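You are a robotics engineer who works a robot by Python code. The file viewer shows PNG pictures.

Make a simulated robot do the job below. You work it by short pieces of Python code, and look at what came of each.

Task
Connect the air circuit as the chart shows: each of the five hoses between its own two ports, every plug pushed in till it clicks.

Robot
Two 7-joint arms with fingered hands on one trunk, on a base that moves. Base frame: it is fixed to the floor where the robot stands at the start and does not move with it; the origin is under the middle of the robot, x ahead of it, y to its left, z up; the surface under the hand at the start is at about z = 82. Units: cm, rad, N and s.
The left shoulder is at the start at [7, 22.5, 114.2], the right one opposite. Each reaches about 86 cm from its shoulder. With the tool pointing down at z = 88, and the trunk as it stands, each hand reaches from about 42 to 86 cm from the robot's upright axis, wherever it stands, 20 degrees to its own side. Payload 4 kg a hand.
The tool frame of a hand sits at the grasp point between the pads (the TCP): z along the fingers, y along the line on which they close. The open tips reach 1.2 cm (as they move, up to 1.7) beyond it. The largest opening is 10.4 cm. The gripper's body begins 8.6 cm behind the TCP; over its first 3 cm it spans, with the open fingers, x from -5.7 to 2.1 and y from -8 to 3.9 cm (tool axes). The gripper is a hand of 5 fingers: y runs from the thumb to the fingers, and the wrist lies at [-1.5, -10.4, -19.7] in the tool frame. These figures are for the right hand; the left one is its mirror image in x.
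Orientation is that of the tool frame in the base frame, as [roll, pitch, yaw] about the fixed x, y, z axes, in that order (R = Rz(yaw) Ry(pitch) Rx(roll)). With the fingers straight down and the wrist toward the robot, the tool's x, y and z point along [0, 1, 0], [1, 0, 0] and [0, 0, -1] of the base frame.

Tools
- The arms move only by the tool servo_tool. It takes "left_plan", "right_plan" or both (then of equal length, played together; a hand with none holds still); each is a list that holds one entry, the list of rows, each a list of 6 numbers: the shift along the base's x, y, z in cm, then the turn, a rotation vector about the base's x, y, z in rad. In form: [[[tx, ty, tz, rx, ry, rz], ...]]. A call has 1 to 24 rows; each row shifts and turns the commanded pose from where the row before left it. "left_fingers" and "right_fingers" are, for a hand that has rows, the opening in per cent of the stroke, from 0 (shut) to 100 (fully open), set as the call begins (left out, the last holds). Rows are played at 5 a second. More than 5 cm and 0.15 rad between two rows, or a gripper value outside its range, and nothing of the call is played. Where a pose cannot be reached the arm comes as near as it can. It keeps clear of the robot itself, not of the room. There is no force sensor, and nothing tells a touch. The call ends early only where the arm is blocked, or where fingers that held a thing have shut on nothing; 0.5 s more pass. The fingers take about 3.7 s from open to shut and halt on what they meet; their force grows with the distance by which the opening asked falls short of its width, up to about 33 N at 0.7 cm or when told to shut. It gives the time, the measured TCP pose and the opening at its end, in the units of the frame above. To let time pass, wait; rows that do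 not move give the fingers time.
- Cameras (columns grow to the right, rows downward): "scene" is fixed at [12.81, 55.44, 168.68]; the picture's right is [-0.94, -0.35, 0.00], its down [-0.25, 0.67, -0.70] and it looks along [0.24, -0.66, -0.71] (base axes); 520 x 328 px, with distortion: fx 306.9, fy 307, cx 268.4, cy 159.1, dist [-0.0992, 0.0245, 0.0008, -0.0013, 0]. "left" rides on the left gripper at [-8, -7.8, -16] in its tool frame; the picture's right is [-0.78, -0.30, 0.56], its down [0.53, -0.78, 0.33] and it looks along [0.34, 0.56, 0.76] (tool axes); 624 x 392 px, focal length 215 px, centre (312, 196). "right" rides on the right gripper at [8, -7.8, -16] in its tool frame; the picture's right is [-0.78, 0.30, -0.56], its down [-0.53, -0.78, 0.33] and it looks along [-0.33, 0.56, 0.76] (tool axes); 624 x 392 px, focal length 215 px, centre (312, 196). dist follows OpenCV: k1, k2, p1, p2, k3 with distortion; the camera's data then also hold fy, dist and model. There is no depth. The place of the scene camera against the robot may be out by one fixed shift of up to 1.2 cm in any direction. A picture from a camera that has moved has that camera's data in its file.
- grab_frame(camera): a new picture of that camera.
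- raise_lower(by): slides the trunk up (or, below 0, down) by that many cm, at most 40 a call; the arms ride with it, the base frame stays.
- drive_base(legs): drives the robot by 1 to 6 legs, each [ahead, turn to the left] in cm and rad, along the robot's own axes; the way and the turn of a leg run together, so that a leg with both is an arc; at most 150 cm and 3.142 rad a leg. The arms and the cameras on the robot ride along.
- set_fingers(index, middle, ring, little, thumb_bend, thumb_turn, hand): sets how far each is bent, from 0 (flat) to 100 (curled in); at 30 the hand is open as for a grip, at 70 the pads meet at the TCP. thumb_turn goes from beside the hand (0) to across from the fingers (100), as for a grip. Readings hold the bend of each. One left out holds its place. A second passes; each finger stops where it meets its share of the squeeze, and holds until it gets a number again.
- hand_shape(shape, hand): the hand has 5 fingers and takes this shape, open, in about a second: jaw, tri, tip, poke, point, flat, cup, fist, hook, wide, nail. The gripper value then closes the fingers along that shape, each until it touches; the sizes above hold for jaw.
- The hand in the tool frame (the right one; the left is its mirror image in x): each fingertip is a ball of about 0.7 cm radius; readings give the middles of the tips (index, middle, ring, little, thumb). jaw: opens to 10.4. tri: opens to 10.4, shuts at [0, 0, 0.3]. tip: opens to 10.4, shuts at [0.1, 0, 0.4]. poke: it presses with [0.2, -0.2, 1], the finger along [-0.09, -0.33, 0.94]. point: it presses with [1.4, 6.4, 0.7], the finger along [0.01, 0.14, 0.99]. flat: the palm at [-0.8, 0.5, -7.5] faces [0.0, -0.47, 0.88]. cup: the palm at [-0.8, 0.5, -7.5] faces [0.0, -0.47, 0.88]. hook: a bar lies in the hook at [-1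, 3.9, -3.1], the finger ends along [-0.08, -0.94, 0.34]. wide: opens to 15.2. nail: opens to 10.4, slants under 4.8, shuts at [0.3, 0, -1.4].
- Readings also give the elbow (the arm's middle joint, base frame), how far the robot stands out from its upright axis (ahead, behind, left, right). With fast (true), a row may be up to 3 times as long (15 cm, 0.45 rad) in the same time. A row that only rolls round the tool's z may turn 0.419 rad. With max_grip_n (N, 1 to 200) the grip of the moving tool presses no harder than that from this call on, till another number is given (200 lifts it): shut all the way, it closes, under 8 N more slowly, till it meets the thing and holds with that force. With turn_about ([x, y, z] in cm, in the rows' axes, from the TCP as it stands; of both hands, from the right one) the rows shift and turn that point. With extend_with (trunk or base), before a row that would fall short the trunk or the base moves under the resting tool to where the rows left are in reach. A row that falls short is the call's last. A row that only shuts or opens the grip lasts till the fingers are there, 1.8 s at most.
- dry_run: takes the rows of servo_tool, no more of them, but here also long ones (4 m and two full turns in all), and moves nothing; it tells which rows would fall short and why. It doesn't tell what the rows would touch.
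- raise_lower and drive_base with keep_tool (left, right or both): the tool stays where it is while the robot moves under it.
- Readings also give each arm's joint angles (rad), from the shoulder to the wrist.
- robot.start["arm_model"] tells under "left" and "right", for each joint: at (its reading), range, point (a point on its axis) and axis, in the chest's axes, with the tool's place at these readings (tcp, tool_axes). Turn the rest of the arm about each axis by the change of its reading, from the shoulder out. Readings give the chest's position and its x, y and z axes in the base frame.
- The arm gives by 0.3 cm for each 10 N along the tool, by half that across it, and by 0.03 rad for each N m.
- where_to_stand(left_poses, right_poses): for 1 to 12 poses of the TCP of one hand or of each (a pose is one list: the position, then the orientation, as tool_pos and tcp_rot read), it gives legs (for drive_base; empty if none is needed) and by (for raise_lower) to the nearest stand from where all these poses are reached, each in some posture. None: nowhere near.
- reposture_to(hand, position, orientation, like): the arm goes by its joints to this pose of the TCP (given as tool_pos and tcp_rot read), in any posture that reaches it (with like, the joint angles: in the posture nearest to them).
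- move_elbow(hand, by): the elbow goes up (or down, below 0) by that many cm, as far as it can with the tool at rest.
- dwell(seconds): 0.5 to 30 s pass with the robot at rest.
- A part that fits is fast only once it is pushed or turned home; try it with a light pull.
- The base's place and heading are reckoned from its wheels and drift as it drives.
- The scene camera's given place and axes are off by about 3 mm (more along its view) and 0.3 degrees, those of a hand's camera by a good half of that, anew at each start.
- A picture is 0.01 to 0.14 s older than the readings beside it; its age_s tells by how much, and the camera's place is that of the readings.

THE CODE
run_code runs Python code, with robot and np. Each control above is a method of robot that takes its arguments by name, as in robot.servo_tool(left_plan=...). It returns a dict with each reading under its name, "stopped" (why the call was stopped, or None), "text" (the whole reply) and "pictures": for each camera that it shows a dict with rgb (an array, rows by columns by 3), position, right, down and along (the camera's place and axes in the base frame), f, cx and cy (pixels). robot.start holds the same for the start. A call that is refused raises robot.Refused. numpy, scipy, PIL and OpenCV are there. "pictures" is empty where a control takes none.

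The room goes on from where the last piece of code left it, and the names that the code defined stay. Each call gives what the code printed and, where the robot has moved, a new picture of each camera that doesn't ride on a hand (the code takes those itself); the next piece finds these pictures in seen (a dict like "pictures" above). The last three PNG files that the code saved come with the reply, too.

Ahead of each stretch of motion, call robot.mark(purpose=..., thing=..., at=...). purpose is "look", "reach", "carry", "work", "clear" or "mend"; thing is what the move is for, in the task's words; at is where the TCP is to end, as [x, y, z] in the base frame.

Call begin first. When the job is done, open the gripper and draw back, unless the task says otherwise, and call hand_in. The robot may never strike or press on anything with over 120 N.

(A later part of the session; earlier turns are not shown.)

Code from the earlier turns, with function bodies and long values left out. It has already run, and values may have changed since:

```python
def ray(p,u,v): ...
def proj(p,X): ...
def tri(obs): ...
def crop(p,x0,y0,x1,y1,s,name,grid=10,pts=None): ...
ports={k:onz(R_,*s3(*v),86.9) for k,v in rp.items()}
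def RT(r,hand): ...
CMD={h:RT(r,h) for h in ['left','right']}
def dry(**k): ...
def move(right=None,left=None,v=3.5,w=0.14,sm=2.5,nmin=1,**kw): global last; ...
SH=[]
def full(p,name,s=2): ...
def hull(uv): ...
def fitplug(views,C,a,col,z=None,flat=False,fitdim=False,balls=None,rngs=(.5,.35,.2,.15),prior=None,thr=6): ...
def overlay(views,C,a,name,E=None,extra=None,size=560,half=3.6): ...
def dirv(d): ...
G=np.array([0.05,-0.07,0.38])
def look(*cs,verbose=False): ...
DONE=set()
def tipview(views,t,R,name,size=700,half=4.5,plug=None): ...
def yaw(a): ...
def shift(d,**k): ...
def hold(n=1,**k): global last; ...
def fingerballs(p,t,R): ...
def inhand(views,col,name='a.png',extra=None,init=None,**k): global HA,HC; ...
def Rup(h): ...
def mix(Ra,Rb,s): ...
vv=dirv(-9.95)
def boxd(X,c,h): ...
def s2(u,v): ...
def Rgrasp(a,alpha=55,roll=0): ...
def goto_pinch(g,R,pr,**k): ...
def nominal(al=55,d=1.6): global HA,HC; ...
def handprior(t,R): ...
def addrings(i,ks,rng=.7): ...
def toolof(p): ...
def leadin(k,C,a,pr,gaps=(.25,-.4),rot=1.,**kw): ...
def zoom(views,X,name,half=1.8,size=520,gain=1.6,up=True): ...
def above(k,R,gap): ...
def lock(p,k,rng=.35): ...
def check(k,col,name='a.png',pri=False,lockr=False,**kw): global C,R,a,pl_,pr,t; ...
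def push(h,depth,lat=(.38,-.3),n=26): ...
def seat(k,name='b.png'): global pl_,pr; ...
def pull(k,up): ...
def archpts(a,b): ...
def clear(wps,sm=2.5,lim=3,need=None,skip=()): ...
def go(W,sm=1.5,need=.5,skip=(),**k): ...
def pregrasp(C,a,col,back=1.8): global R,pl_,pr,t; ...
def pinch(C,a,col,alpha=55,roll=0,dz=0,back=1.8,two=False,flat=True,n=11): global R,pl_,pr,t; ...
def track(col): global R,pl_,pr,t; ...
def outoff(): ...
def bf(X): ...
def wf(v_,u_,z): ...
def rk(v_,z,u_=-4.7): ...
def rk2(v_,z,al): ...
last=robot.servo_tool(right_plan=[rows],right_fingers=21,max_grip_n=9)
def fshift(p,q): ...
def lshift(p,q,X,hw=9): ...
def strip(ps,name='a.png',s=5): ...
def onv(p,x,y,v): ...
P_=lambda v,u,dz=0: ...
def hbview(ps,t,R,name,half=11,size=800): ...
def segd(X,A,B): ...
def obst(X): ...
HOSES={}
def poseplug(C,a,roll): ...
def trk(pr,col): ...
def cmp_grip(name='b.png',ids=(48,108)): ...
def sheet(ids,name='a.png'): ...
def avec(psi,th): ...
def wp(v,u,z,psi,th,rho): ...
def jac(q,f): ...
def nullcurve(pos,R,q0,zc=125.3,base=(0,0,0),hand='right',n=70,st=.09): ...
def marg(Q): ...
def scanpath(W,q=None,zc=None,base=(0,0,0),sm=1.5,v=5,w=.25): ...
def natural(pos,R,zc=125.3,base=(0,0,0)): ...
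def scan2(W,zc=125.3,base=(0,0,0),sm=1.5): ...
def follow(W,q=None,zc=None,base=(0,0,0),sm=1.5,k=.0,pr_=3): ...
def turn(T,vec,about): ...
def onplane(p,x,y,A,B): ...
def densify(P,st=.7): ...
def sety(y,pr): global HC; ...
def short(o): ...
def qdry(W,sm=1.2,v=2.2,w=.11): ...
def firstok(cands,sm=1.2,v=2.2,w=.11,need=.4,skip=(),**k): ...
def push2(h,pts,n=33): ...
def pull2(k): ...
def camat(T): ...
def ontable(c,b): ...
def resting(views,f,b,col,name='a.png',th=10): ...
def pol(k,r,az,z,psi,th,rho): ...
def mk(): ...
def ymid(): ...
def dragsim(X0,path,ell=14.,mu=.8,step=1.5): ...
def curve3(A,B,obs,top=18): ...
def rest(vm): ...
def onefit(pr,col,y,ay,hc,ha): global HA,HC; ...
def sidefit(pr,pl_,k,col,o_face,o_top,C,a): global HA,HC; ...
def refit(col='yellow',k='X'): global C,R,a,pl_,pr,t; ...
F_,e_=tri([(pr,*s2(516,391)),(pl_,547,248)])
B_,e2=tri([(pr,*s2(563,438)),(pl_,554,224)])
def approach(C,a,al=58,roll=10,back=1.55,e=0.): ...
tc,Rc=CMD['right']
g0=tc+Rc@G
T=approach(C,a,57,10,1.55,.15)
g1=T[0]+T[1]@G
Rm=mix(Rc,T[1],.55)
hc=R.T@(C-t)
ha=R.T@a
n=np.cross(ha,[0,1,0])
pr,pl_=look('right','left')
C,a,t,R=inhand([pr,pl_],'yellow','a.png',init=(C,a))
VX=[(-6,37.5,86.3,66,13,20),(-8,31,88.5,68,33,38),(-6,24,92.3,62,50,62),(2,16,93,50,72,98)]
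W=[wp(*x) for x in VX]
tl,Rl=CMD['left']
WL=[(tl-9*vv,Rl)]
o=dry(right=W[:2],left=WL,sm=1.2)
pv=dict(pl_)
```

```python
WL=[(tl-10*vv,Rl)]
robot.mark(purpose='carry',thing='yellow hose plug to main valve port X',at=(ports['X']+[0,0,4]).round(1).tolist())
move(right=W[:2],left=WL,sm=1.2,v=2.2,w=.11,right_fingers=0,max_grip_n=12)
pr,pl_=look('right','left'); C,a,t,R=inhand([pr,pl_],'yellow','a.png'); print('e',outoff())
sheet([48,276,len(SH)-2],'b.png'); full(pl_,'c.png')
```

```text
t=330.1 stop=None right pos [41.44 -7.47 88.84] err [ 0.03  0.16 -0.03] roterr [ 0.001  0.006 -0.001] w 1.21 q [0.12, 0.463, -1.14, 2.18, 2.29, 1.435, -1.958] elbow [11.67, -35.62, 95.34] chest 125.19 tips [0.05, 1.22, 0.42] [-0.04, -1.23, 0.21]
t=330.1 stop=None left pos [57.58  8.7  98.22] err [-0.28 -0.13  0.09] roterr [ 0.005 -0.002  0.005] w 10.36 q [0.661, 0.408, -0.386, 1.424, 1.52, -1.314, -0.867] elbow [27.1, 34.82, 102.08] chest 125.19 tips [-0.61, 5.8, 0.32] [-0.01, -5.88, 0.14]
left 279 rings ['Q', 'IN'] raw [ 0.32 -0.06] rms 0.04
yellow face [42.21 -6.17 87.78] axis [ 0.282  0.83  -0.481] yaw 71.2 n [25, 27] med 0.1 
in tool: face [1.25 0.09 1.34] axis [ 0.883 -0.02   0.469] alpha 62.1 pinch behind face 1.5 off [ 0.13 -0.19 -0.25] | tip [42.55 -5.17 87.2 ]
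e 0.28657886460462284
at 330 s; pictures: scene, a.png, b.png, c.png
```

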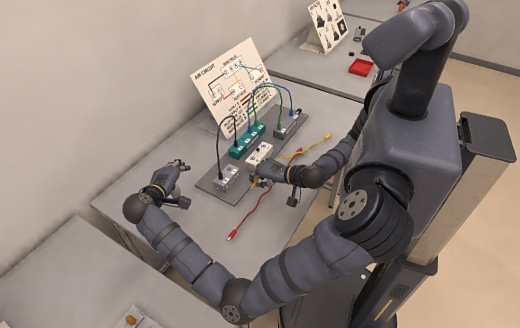

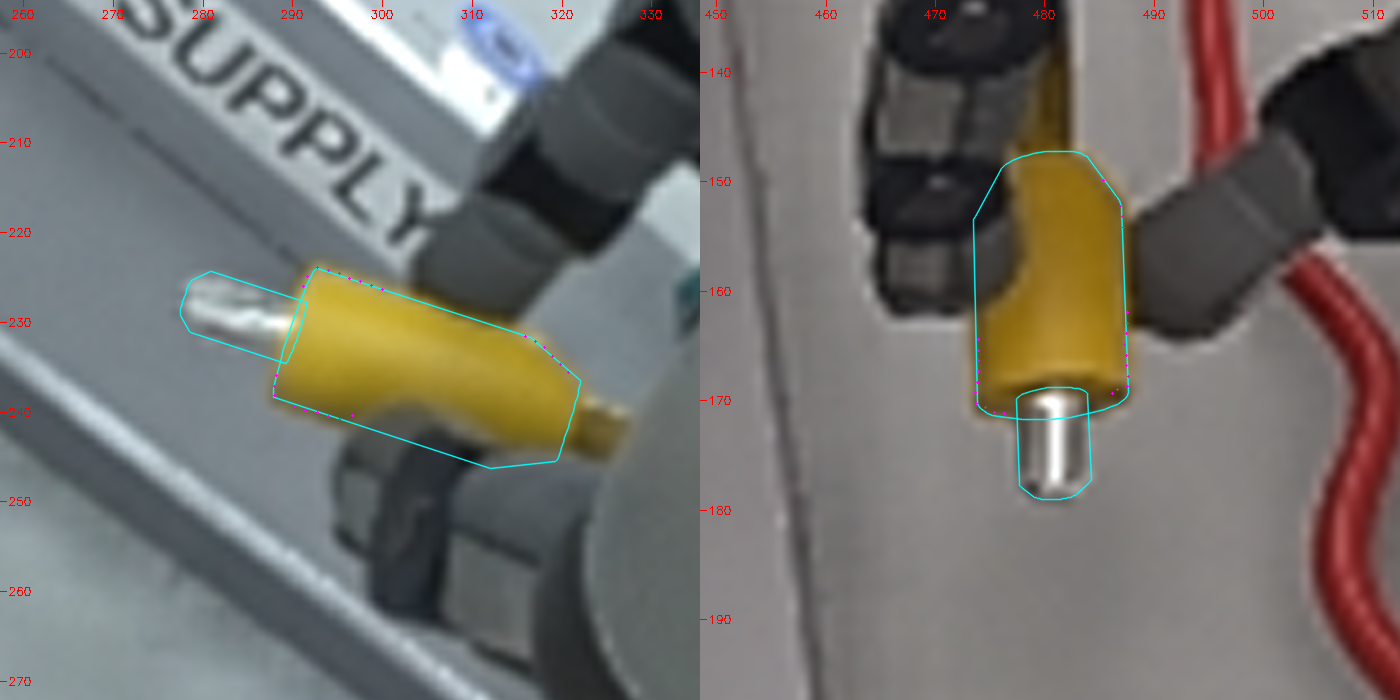

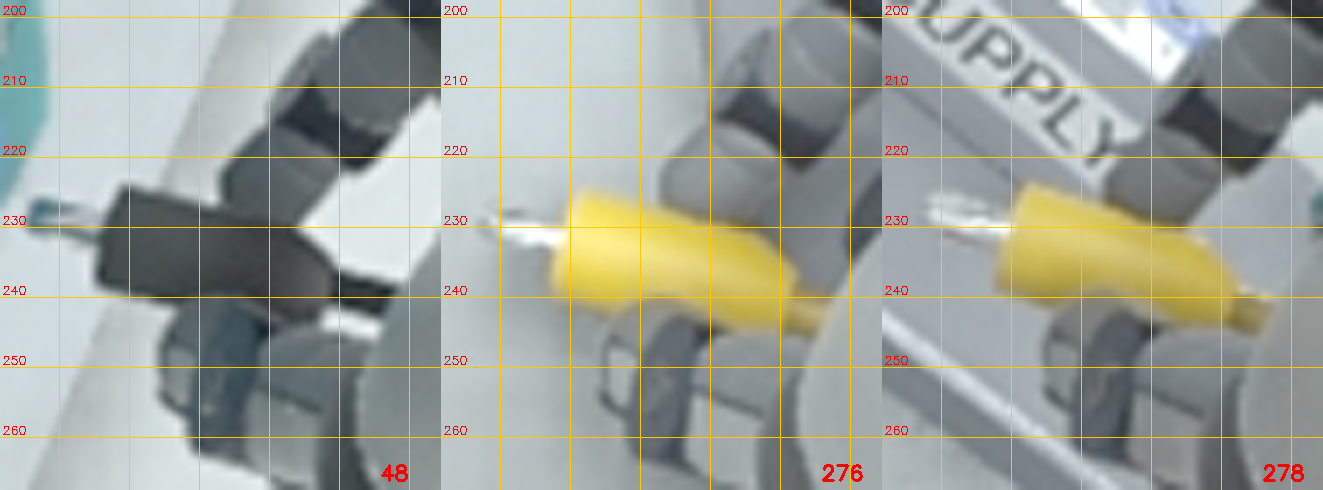

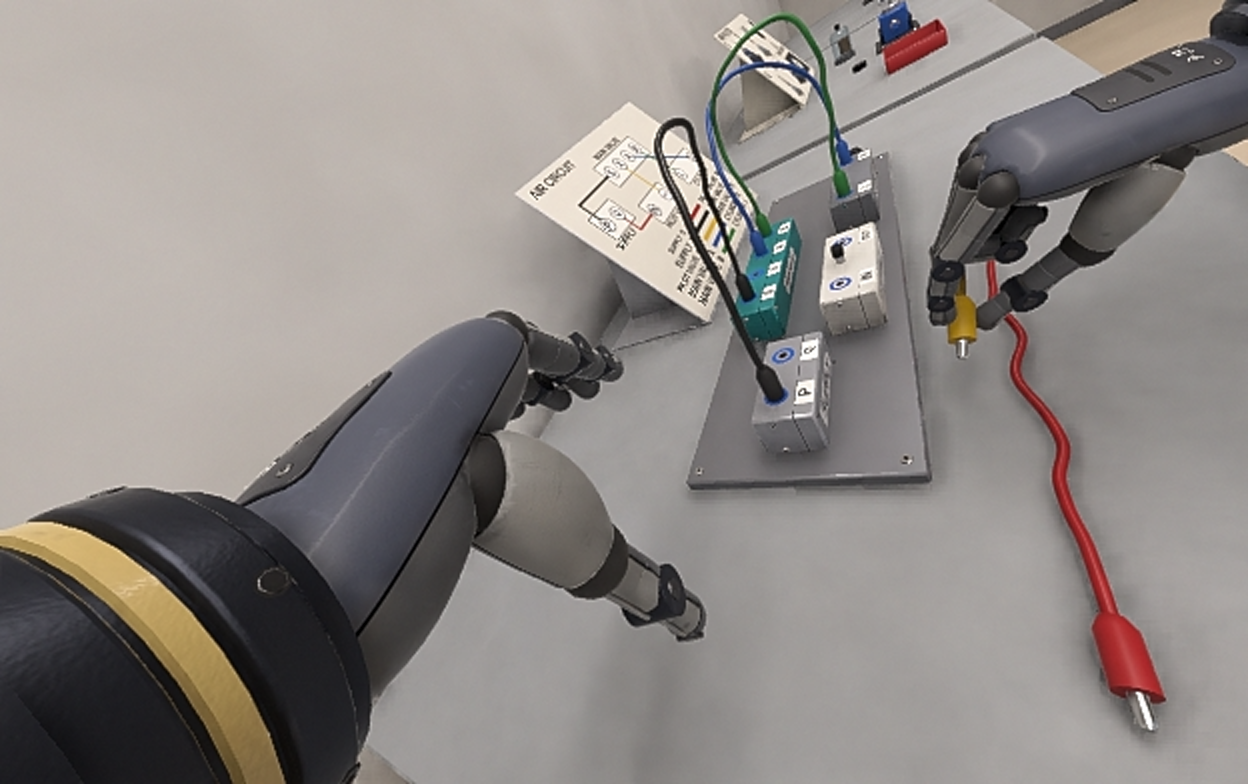

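```python
nominal(58,1.55)
W=[wp(*x) for x in VX[2:]]+[wp(7,13.6,91.8,43,85,114),wp(9.25,13,90.8,40,90,121)]
clear(W,sm=1.2); s=qdry(W); print(s); assert s.startswith('every')
move(right=W,sm=1.2,v=2.2,w=.11,right_fingers=0,max_grip_n=13)
check('X','yellow',lockr=True,pri=True); print('e',outoff())
```

```text
clearance {'button': (2.7, 'tips', 0.61), 'plugS': (1.9, 'index', 0.97), 'plugA': (2.4, 'tips', 0.97), 'hosePS': (1.3, 'index', 0.97), 'hoseAR': (2.4, 'thumb', 0.97), 'green': (2.6, 'wrist', 0.97)}
every row is in reach
t=333.9 stop=None right pos [ 55.13 -28.12  91.  ] err [-0.1   0.06 -0.09] roterr [-0.001 -0.002  0.001] w 1.1 q [0.829, 1.211, -1.459, 1.976, 2.78, 0.421, -2.721] elbow [17.45, -52.72, 116.23] chest 125.21 tips [0.05, 1.22, 0.42] [0.1, -1.2, 0.26]
left 281 rings ['Q', 'IN'] raw [ 0.41 -0.24] rms 0.08
lock right X score 15 shift [ 0.02 -0.12  0.04]
yellow face [ 55.74 -28.08  89.27] axis [-0.011  0.023 -1.   ] yaw 114.4 n [22, 21] med 0.2 
in tool: face [1.21 0.09 1.48] axis [0.857 0.018 0.516] alpha 59.0 pinch behind face 1.57 off [ 0.18 -0.13 -0.29] | tip [ 55.73 -28.05  88.07]
>> tip-port [0.17 0.28 0.75] face gap 1.95 tilt [-0.6  1.3] tool-cmd [-0.1   0.22 -0.01]
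e 0.3452147237169945
at 334 s; pictures: scene, a.png, b.png
```

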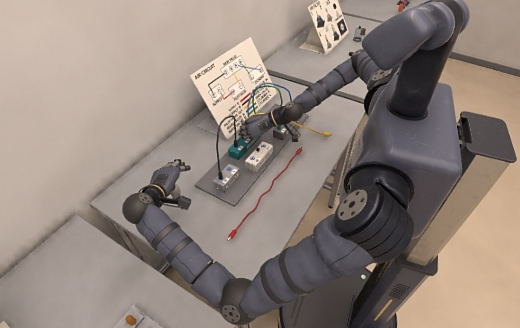

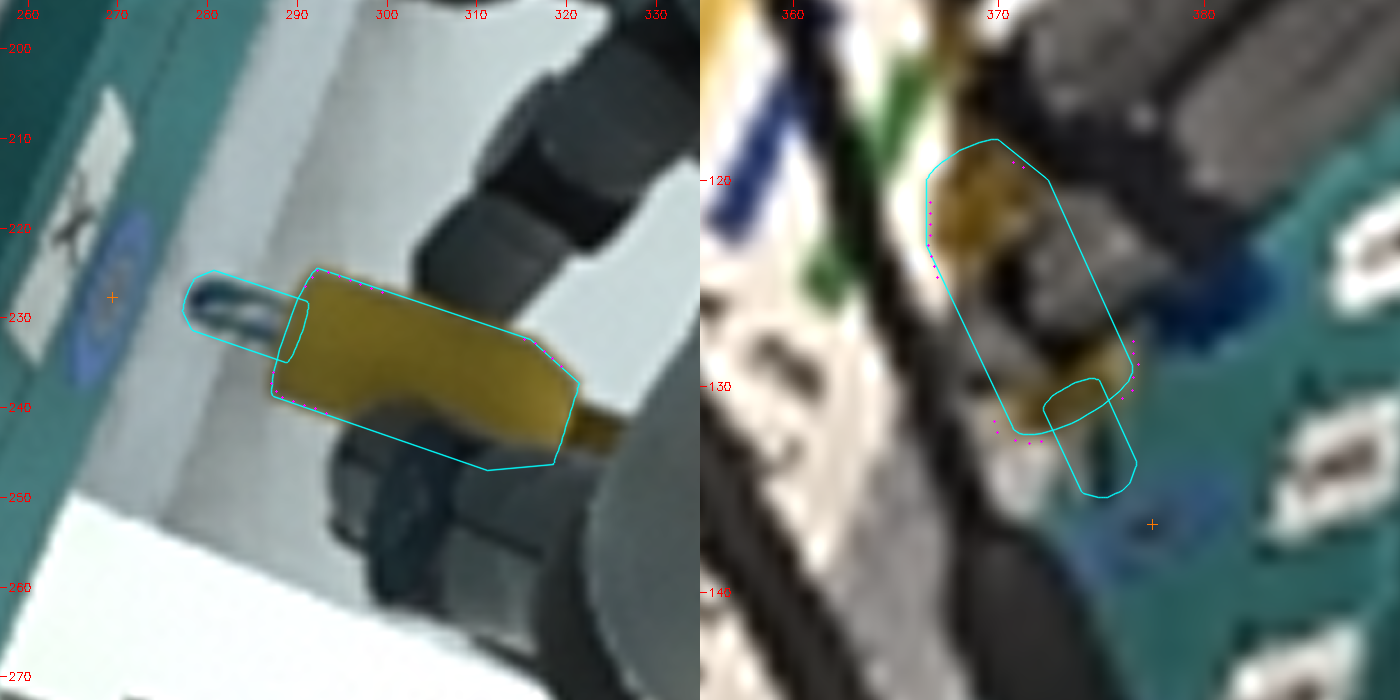

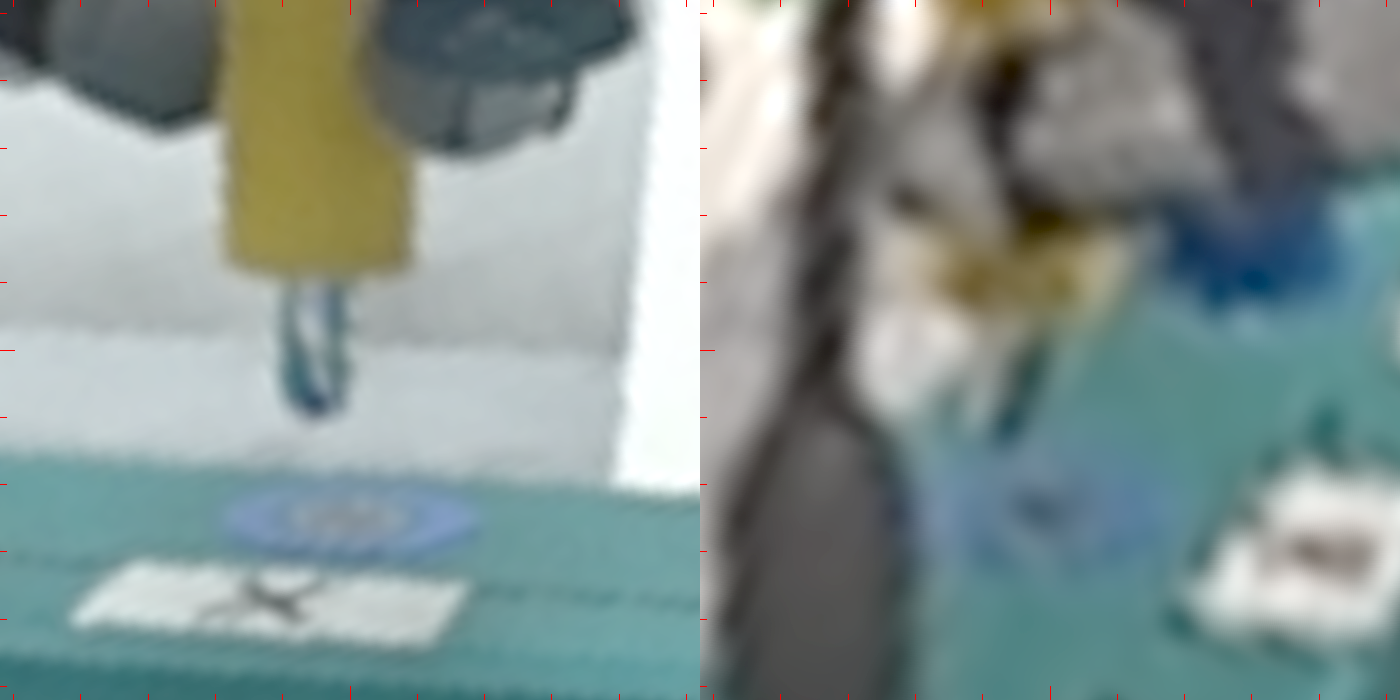

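```python
robot.mark(purpose='work',thing='yellow plug into port X',at=(CMD['right'][0]-[0,0,2.]).round(1).tolist())
leadin('X',C+[.02,-.02,0],a,pr,gaps=(.25,-.6),rot=.5,right_fingers=0,max_grip_n=9)
check('X','yellow',lockr=True,pri=True); print('e',outoff())
```

```text
t=335.8 stop=None right pos [ 54.85 -28.3   89.88] err [-0.18  0.1   0.14] roterr [ 0.004 -0.    -0.001] w 1.13 q [0.937, 1.203, -1.627, 1.955, 2.628, 0.447, -2.552] elbow [17.71, -52.67, 116.96] chest 125.22 tips [0.05, 1.22, 0.42] [-0.02, -1.25, 0.22]
left 283 rings ['Q', 'IN'] raw [ 0.45 -0.21] rms 0.06
lock right X score 8 shift [ 0.   -0.13 -0.03]
yellow face [ 55.43 -28.35  88.19] axis [-0.034  0.014 -0.999] yaw 157.2 n [22, 18] med 0.18 
in tool: face [1.19 0.01 1.35] axis [0.871 0.008 0.49 ] alpha 60.6 pinch behind face 1.47 off [ 0.14 -0.07 -0.25] | tip [ 55.38 -28.34  86.99]
>> tip-port [-0.17 -0.01 -0.33] face gap 0.86 tilt [-1.9  0.8] tool-cmd [-0.1   0.22  0.17]
e 0.28617678226607235
at 336 s; pictures: scene, a.png, b.png
```

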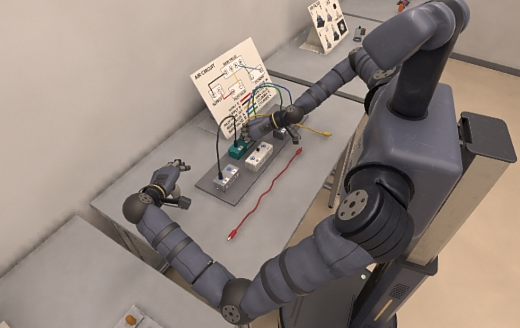

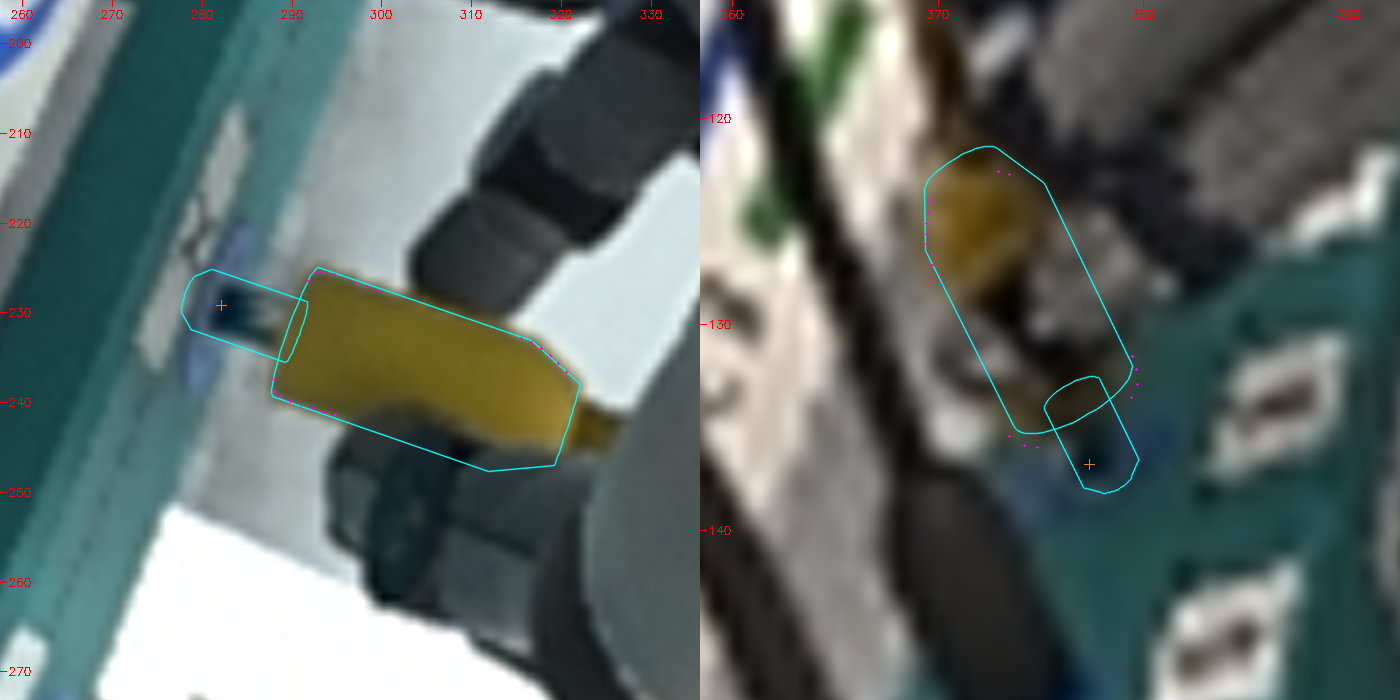

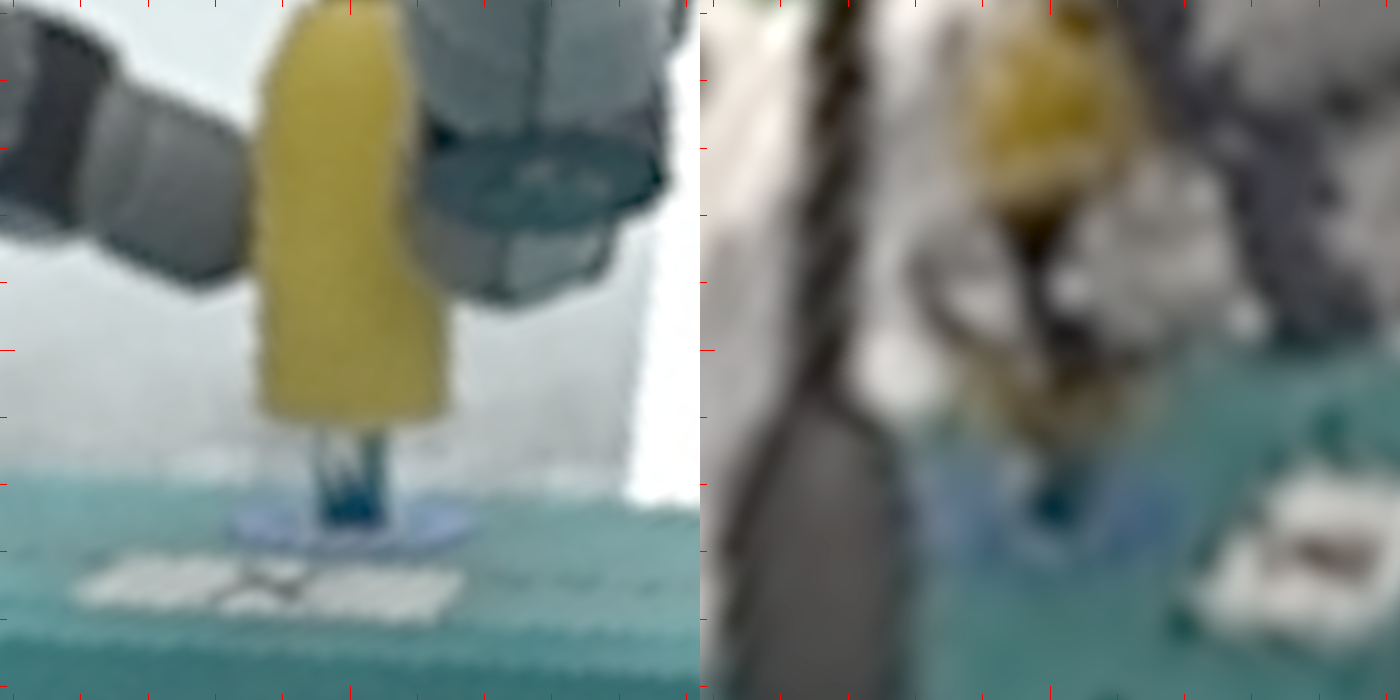

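```python
h=yaw(CMD['right'][1][:,2]); print(h)
push2(h,[(.15,-.15,-.45)],n=14)
check('X','yellow',lockr=True,pri=True); print('e',outoff())
```

```text
-19.331024414309056
t=336.6 stop=None right pos [ 55.02 -28.47  89.65] err [-0.1   0.12  0.36] roterr [ 0.004 -0.003  0.002] w 1.13 q [0.923, 1.201, -1.616, 1.939, 2.601, 0.435, -2.529] elbow [17.92, -52.38, 116.86] chest 125.23 tips [0.05, 1.22, 0.42] [-0.02, -1.25, 0.22]
left 285 rings ['Q', 'IN'] raw [ 0.31 -1.1 ] rms 0.1
lock right X score 6 shift [ 0.   -0.01  0.  ]
yellow face [ 55.52 -28.37  87.94] axis [-0.016  0.068 -0.998] yaw 103.4 n [22, 18] med 0.15 
in tool: face [1.12 0.14 1.37] axis [0.871 0.063 0.488] alpha 60.7 pinch behind face 1.43 off [ 0.17 -0.12 -0.29] | tip [ 55.5  -28.29  86.74]
>> tip-port [-0.06  0.04 -0.59] face gap 0.61 tilt [-0.9  3.9] tool-cmd [-0.2   0.28  0.32]
e 0.3384481067554949
at 337 s; pictures: scene, a.png, b.png
```

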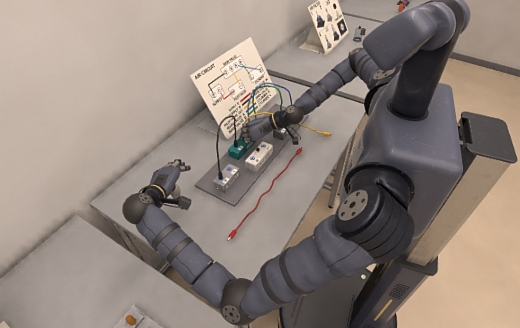

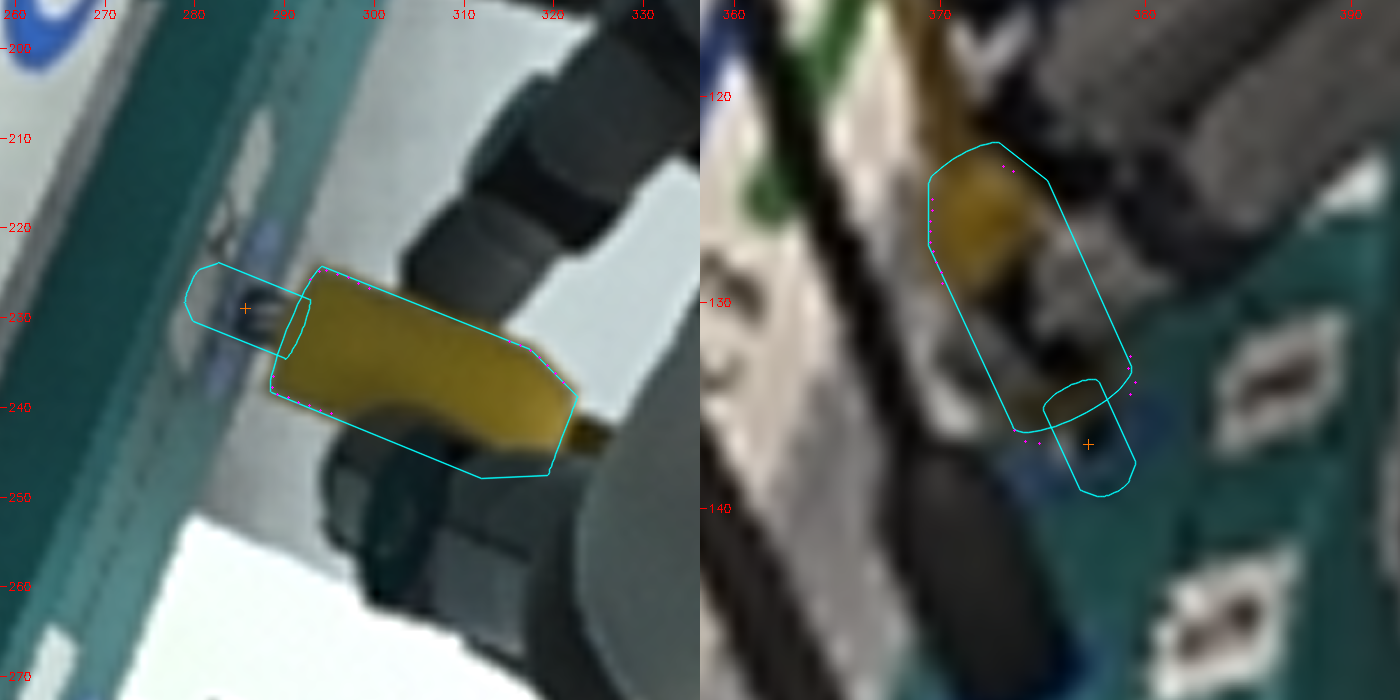

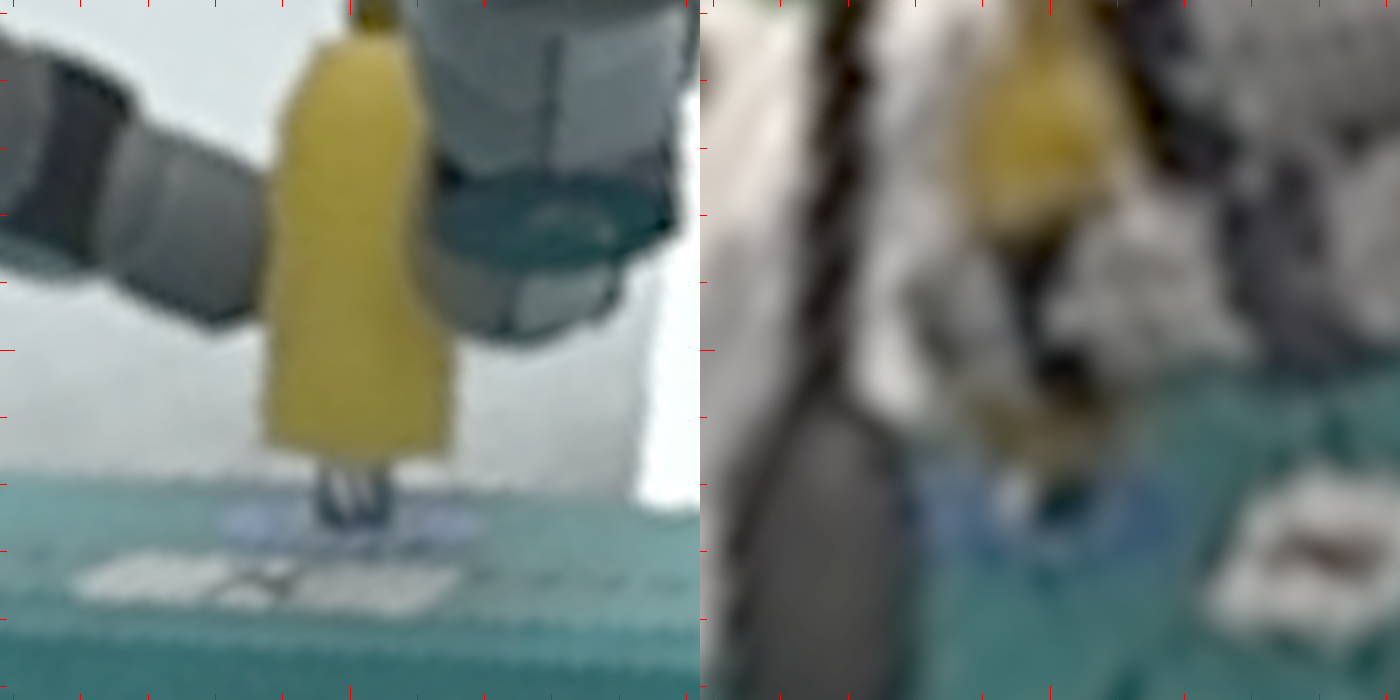

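```python
push2(h,[(.22,-.62,-1.4)],n=32); seat('X')
```

```text
t=338.2 stop=None right pos [ 54.97 -28.67  88.83] err [-0.15  0.58  0.94] roterr [ 0.01  -0.012  0.007] w 0.93 q [0.878, 1.192, -1.588, 1.909, 2.52, 0.419, -2.466] elbow [17.9, -52.27, 116.14] chest 125.12 tips [0.14, 1.26, 0.44] [-0.1, -0.84, 0.07]
left 287 rings ['Q', 'IN'] raw [ 0.16 -0.18] rms 0.07
tool-cmd [-0.26  0.78  1.03] pinch-port [-0.44 -0.31  1.35]
at 338 s; pictures: scene, b.png
```

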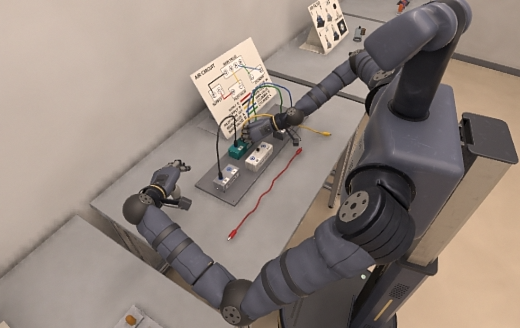

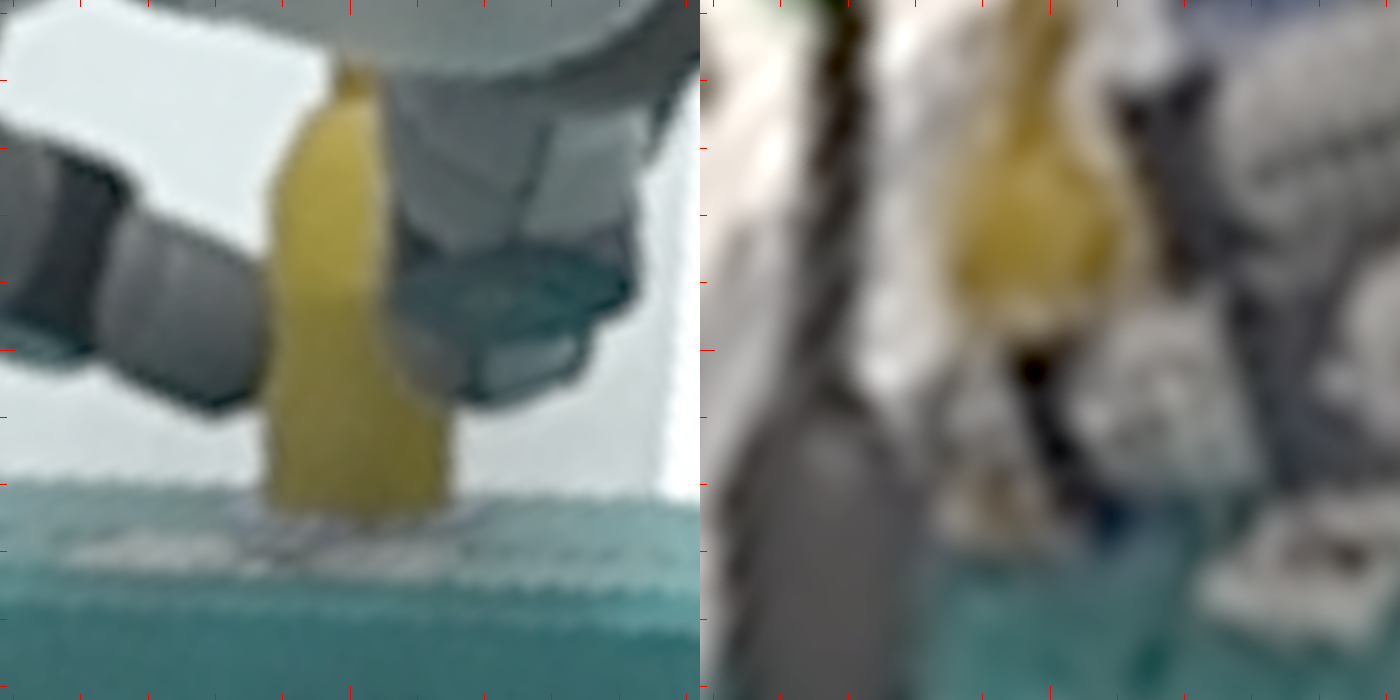

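```python
robot.mark(purpose='work',thing='light pull on the yellow plug in X',at=(RT(last,'right')[0]+[0,0,.7]).round(1).tolist())
pull2('X'); full(pl_,'c.png'); ps=look('scene'); crop(ps,190,70,370,230,6,'a.png')
```

```text
t=340.0 stop=None right pos [ 54.95 -28.28  89.42] err [-0.14  0.06 -0.11] roterr [0.006 0.005 0.   ] w 1.13 q [0.935, 1.196, -1.628, 1.944, 2.625, 0.443, -2.546] elbow [18.2, -52.34, 116.93] chest 125.2 tips [0.05, 1.1, 0.42] [0.32, -1.13, 0.27]
left 289 rings ['Q', 'IN'] raw [ 0.68 -0.67] rms 0.07
tool-cmd [-0.06  0.29 -0.11] pinch-port [-0.27  0.11  1.85]
at 340 s; pictures: scene, b.png, c.png, a.png
```

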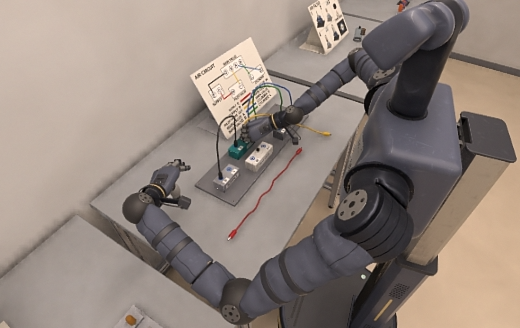

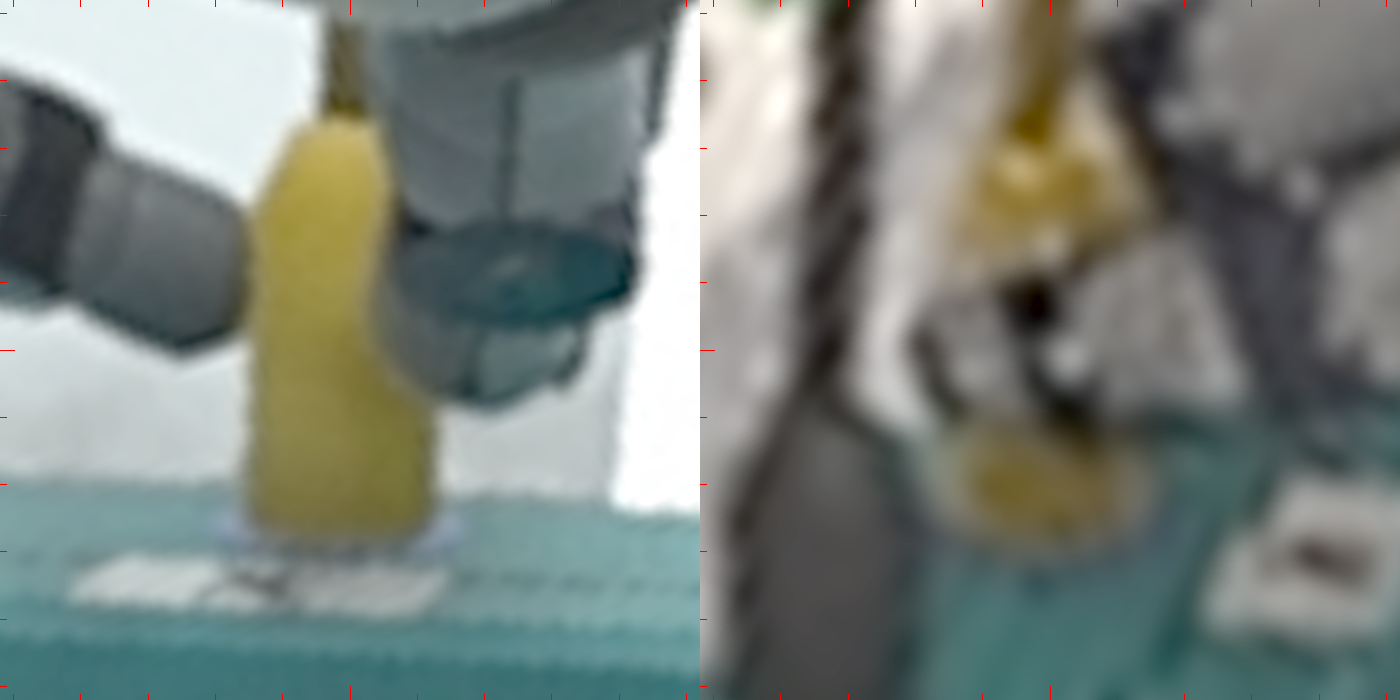

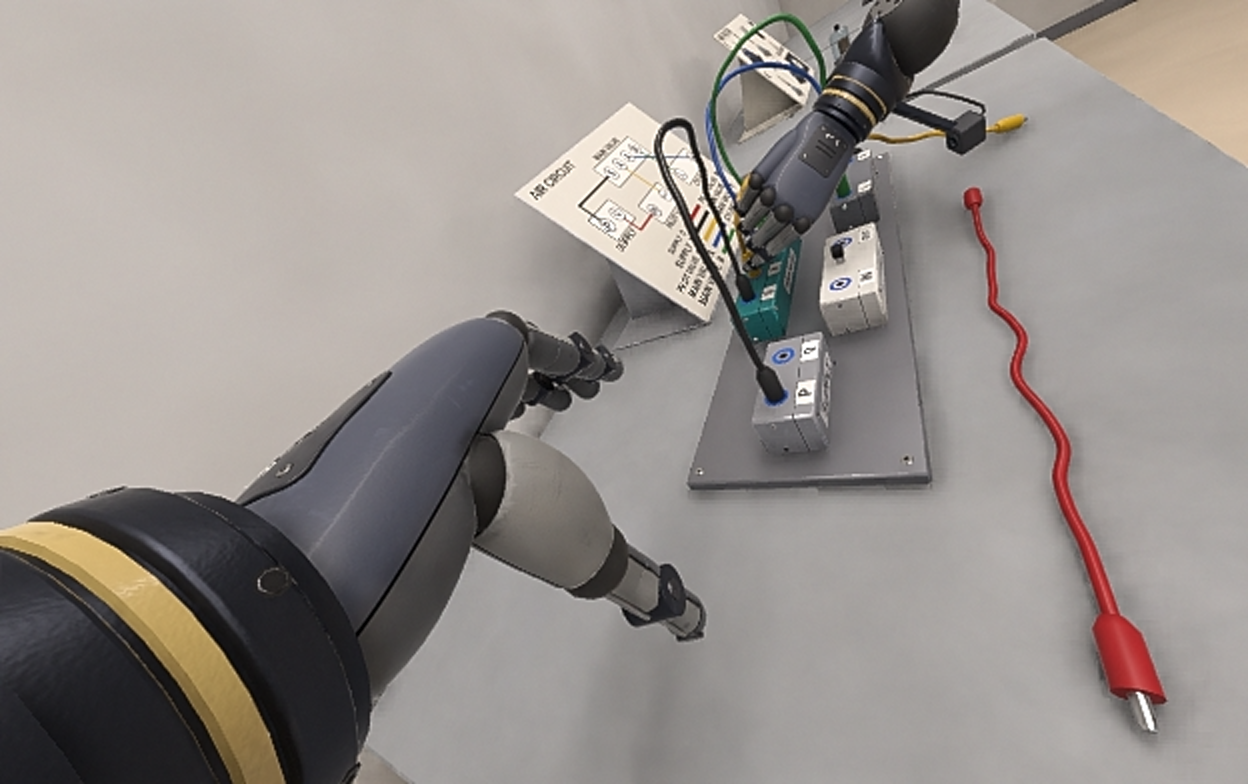

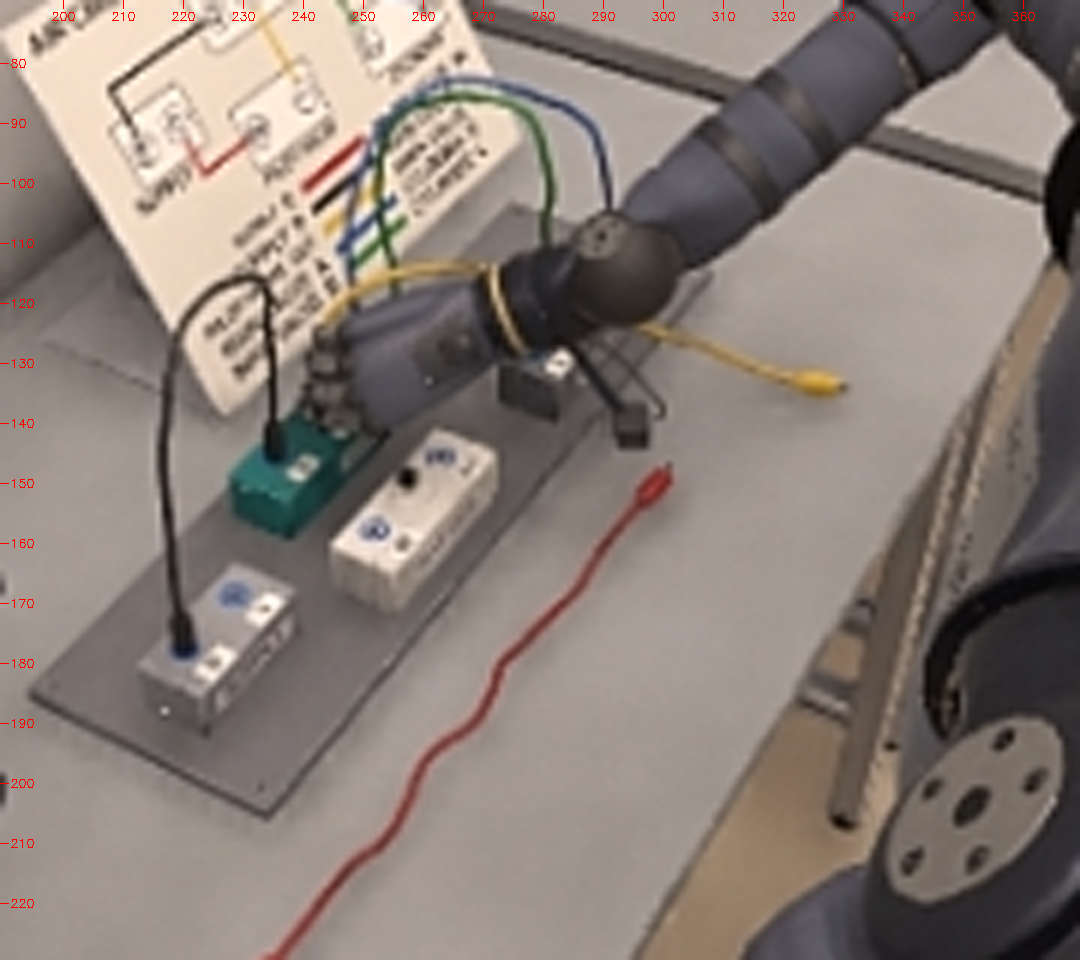

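```python
DONE.add('X') if isinstance(DONE,set) else DONE.append('X')
F_,e_=tri([(ps,327.5,133.7),(pl_,*s2(1024,120))]); B_,e2=tri([(ps,320.5,132.5),(pl_,*s2(997,128))]); print(F_,e_,B_,e2)
C,a,E=fitplug([ps,pl_],F_,F_-B_,'yellow',prior=ontable); overlay([ps,pl_],C,a,'a.png',E); print(bf(C),np.degrees(-np.arcsin(a[2])))
# hose in the upright plane from X to the loose plug
A_=ports['X']; nrm=np.cross(C-A_,[0,0,1.]); nrm/=np.linalg.norm(nrm)
def onpl(p,u,v,P0,n): o,d=ray(p,u,v); return o+d*((P0-o)@n)/(d@n)
Hy=np.array([A_+[0,0,3]]+[onpl(ps,u,v,A_,nrm) for u,v in [(244,122),(251,116.5),(261,114),(271,114.3),(285,119),(297,124),(307,127.5),(316,131.5)]]+[C-3*a]); print(np.array([bf(x) for x in Hy]))
HOSES['yellow']=densify(Hy); full(pr,'b.png')
```

```text
[ 23.691 -48.228  82.597] [array([-0.2, -0.5]), array([1.1, 0.4])] [ 26.631 -46.794  83.622] [array([-0.3, -0.7]), array([1.4, 0.5])]
yellow face [ 23.65 -47.64  82.88] axis [-0.72  -0.55  -0.424] yaw -142.6 n [50, 23] med 0.1 
[-18.78 -11.5   82.88] 25.07409053766836
[[  9.31  13.03  90.33]
 [  7.93  11.82  94.43]
 [  5.8    9.96  96.69]
 [  2.85   7.39  97.32]
 [ -0.1    4.81  96.62]
 [ -4.39   1.07  93.5 ]
 [ -8.27  -2.32  90.19]
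 [-11.63  -5.26  87.68]
 [-14.81  -8.04  84.85]
 [-16.94  -9.5   84.15]]
at 340 s; pictures: a.png, b.png
```

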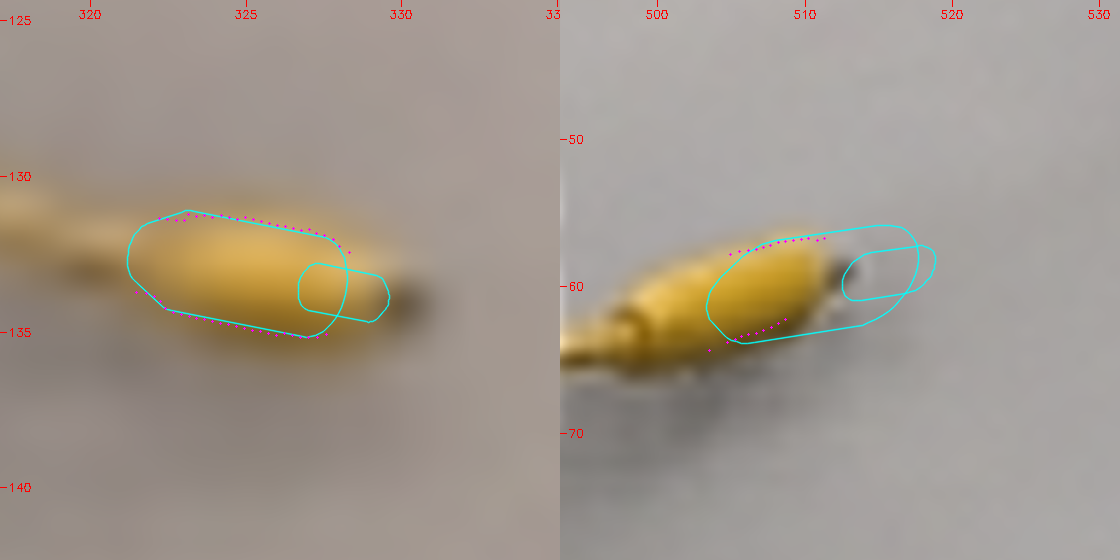

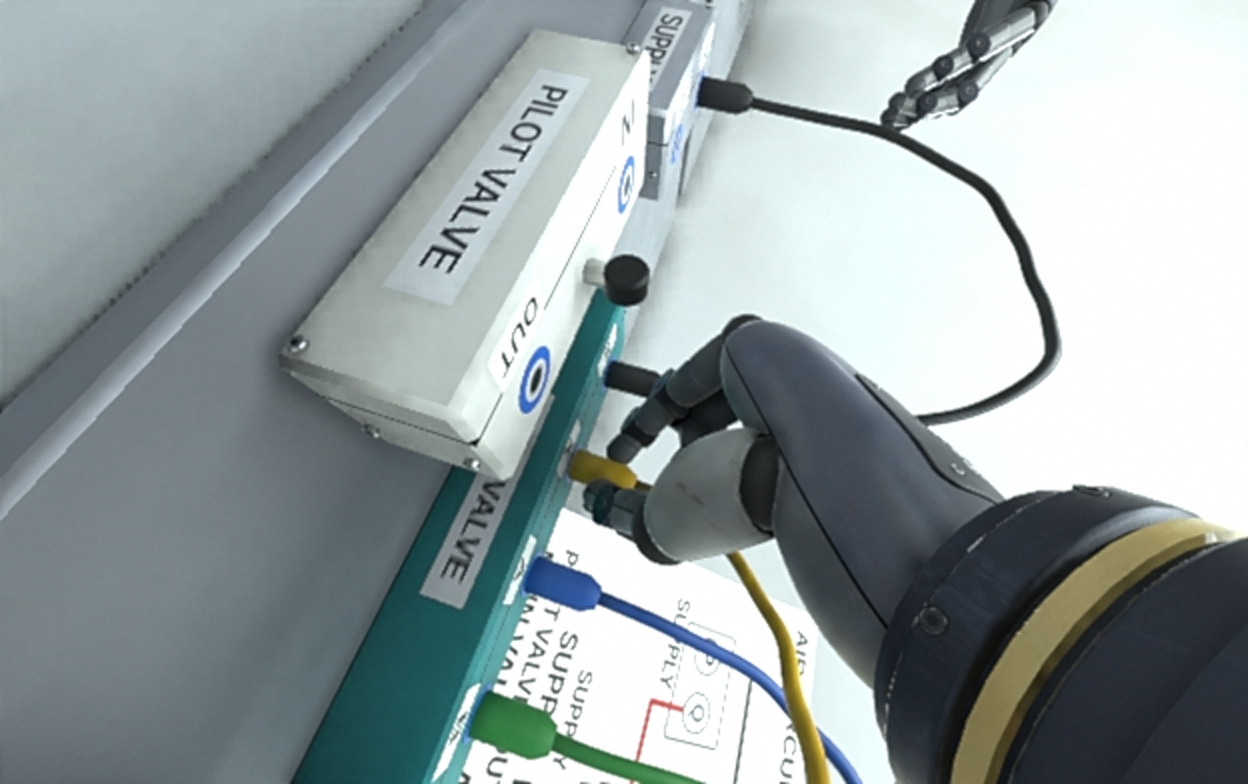

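```python
nominal(55,1.6); t0,Rc=CMD['right']; hv=dirv(h)
C=np.array([24.3,-48,82.9]); a=avec(-148,22)
W=[(t0-2.5*hv+[0,0,1.1],Rc),wp(0,15,92.3,-197,90,0),wp(-11,11,93.5,-184,74,0),wp(-19,-2,92.5,-165,47,3),wp(-18.9,-11.6,87.8,-148,24,3)]
clear(W,sm=1.5); print(qdry(W,1.5,3,.13)); follow(W,pr_=6)
```

```text
clearance {'main': (1.4, 'tips', 0.0), 'button': (2.6, 'tips', 0.2), 'plugX': (-0.1, 'tips', 0.0), 'plugS': (1.3, 'index', 0.0), 'plugA': (2.1, 'tips', 0.0), 'hosePS': (1.5, 'index', 0.0), 'hoseAR': (2.4, 'thumb', 0.0), 'green': (2.8, 'wrist', 0.0), 'yellow': (0.4, 'curl', 0.0)}
right hand would fall short: row 7, 8, 9, 10, 11, 12, 13, 14, 15, 16, 17, 18 (row 7: joint 5 at its end (1 is at the shoulder); short by 2.4 cm and 0.
0 [ 0.94  1.19 -1.63  1.94  2.62  0.44 -2.55] 0.24 [ 18.2 -52.4 116.9]
6 [ 0.95  1.31 -1.69  2.21  2.71  0.56 -2.65] 0.16 [ 15.4 -53.8 118.9]
12 [ 1.02  1.56 -1.76  2.39  3.03  0.31 -2.93] -0.17 [  8.7 -55.5 123.7]
18 [ 2.27  2.2  -2.53  2.39  4.72  1.02 -4.75] -1.86 [ -6.1 -49.8 112.1]
24 [ 2.18  2.12 -2.39  2.14  5.01  1.38 -4.99] -2.15 [ -5.3 -51.4 114.8]
30 [ 2.19  1.79 -2.58  1.81  5.08  1.55 -5.17] -2.22 [  3.  -54.9 120.3]
33 [ 2.16  1.58 -2.75  1.68  5.17  1.5  -5.29] -2.31 [  8.4 -55.5 124. ]
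at 340 s; pictures: scene
```

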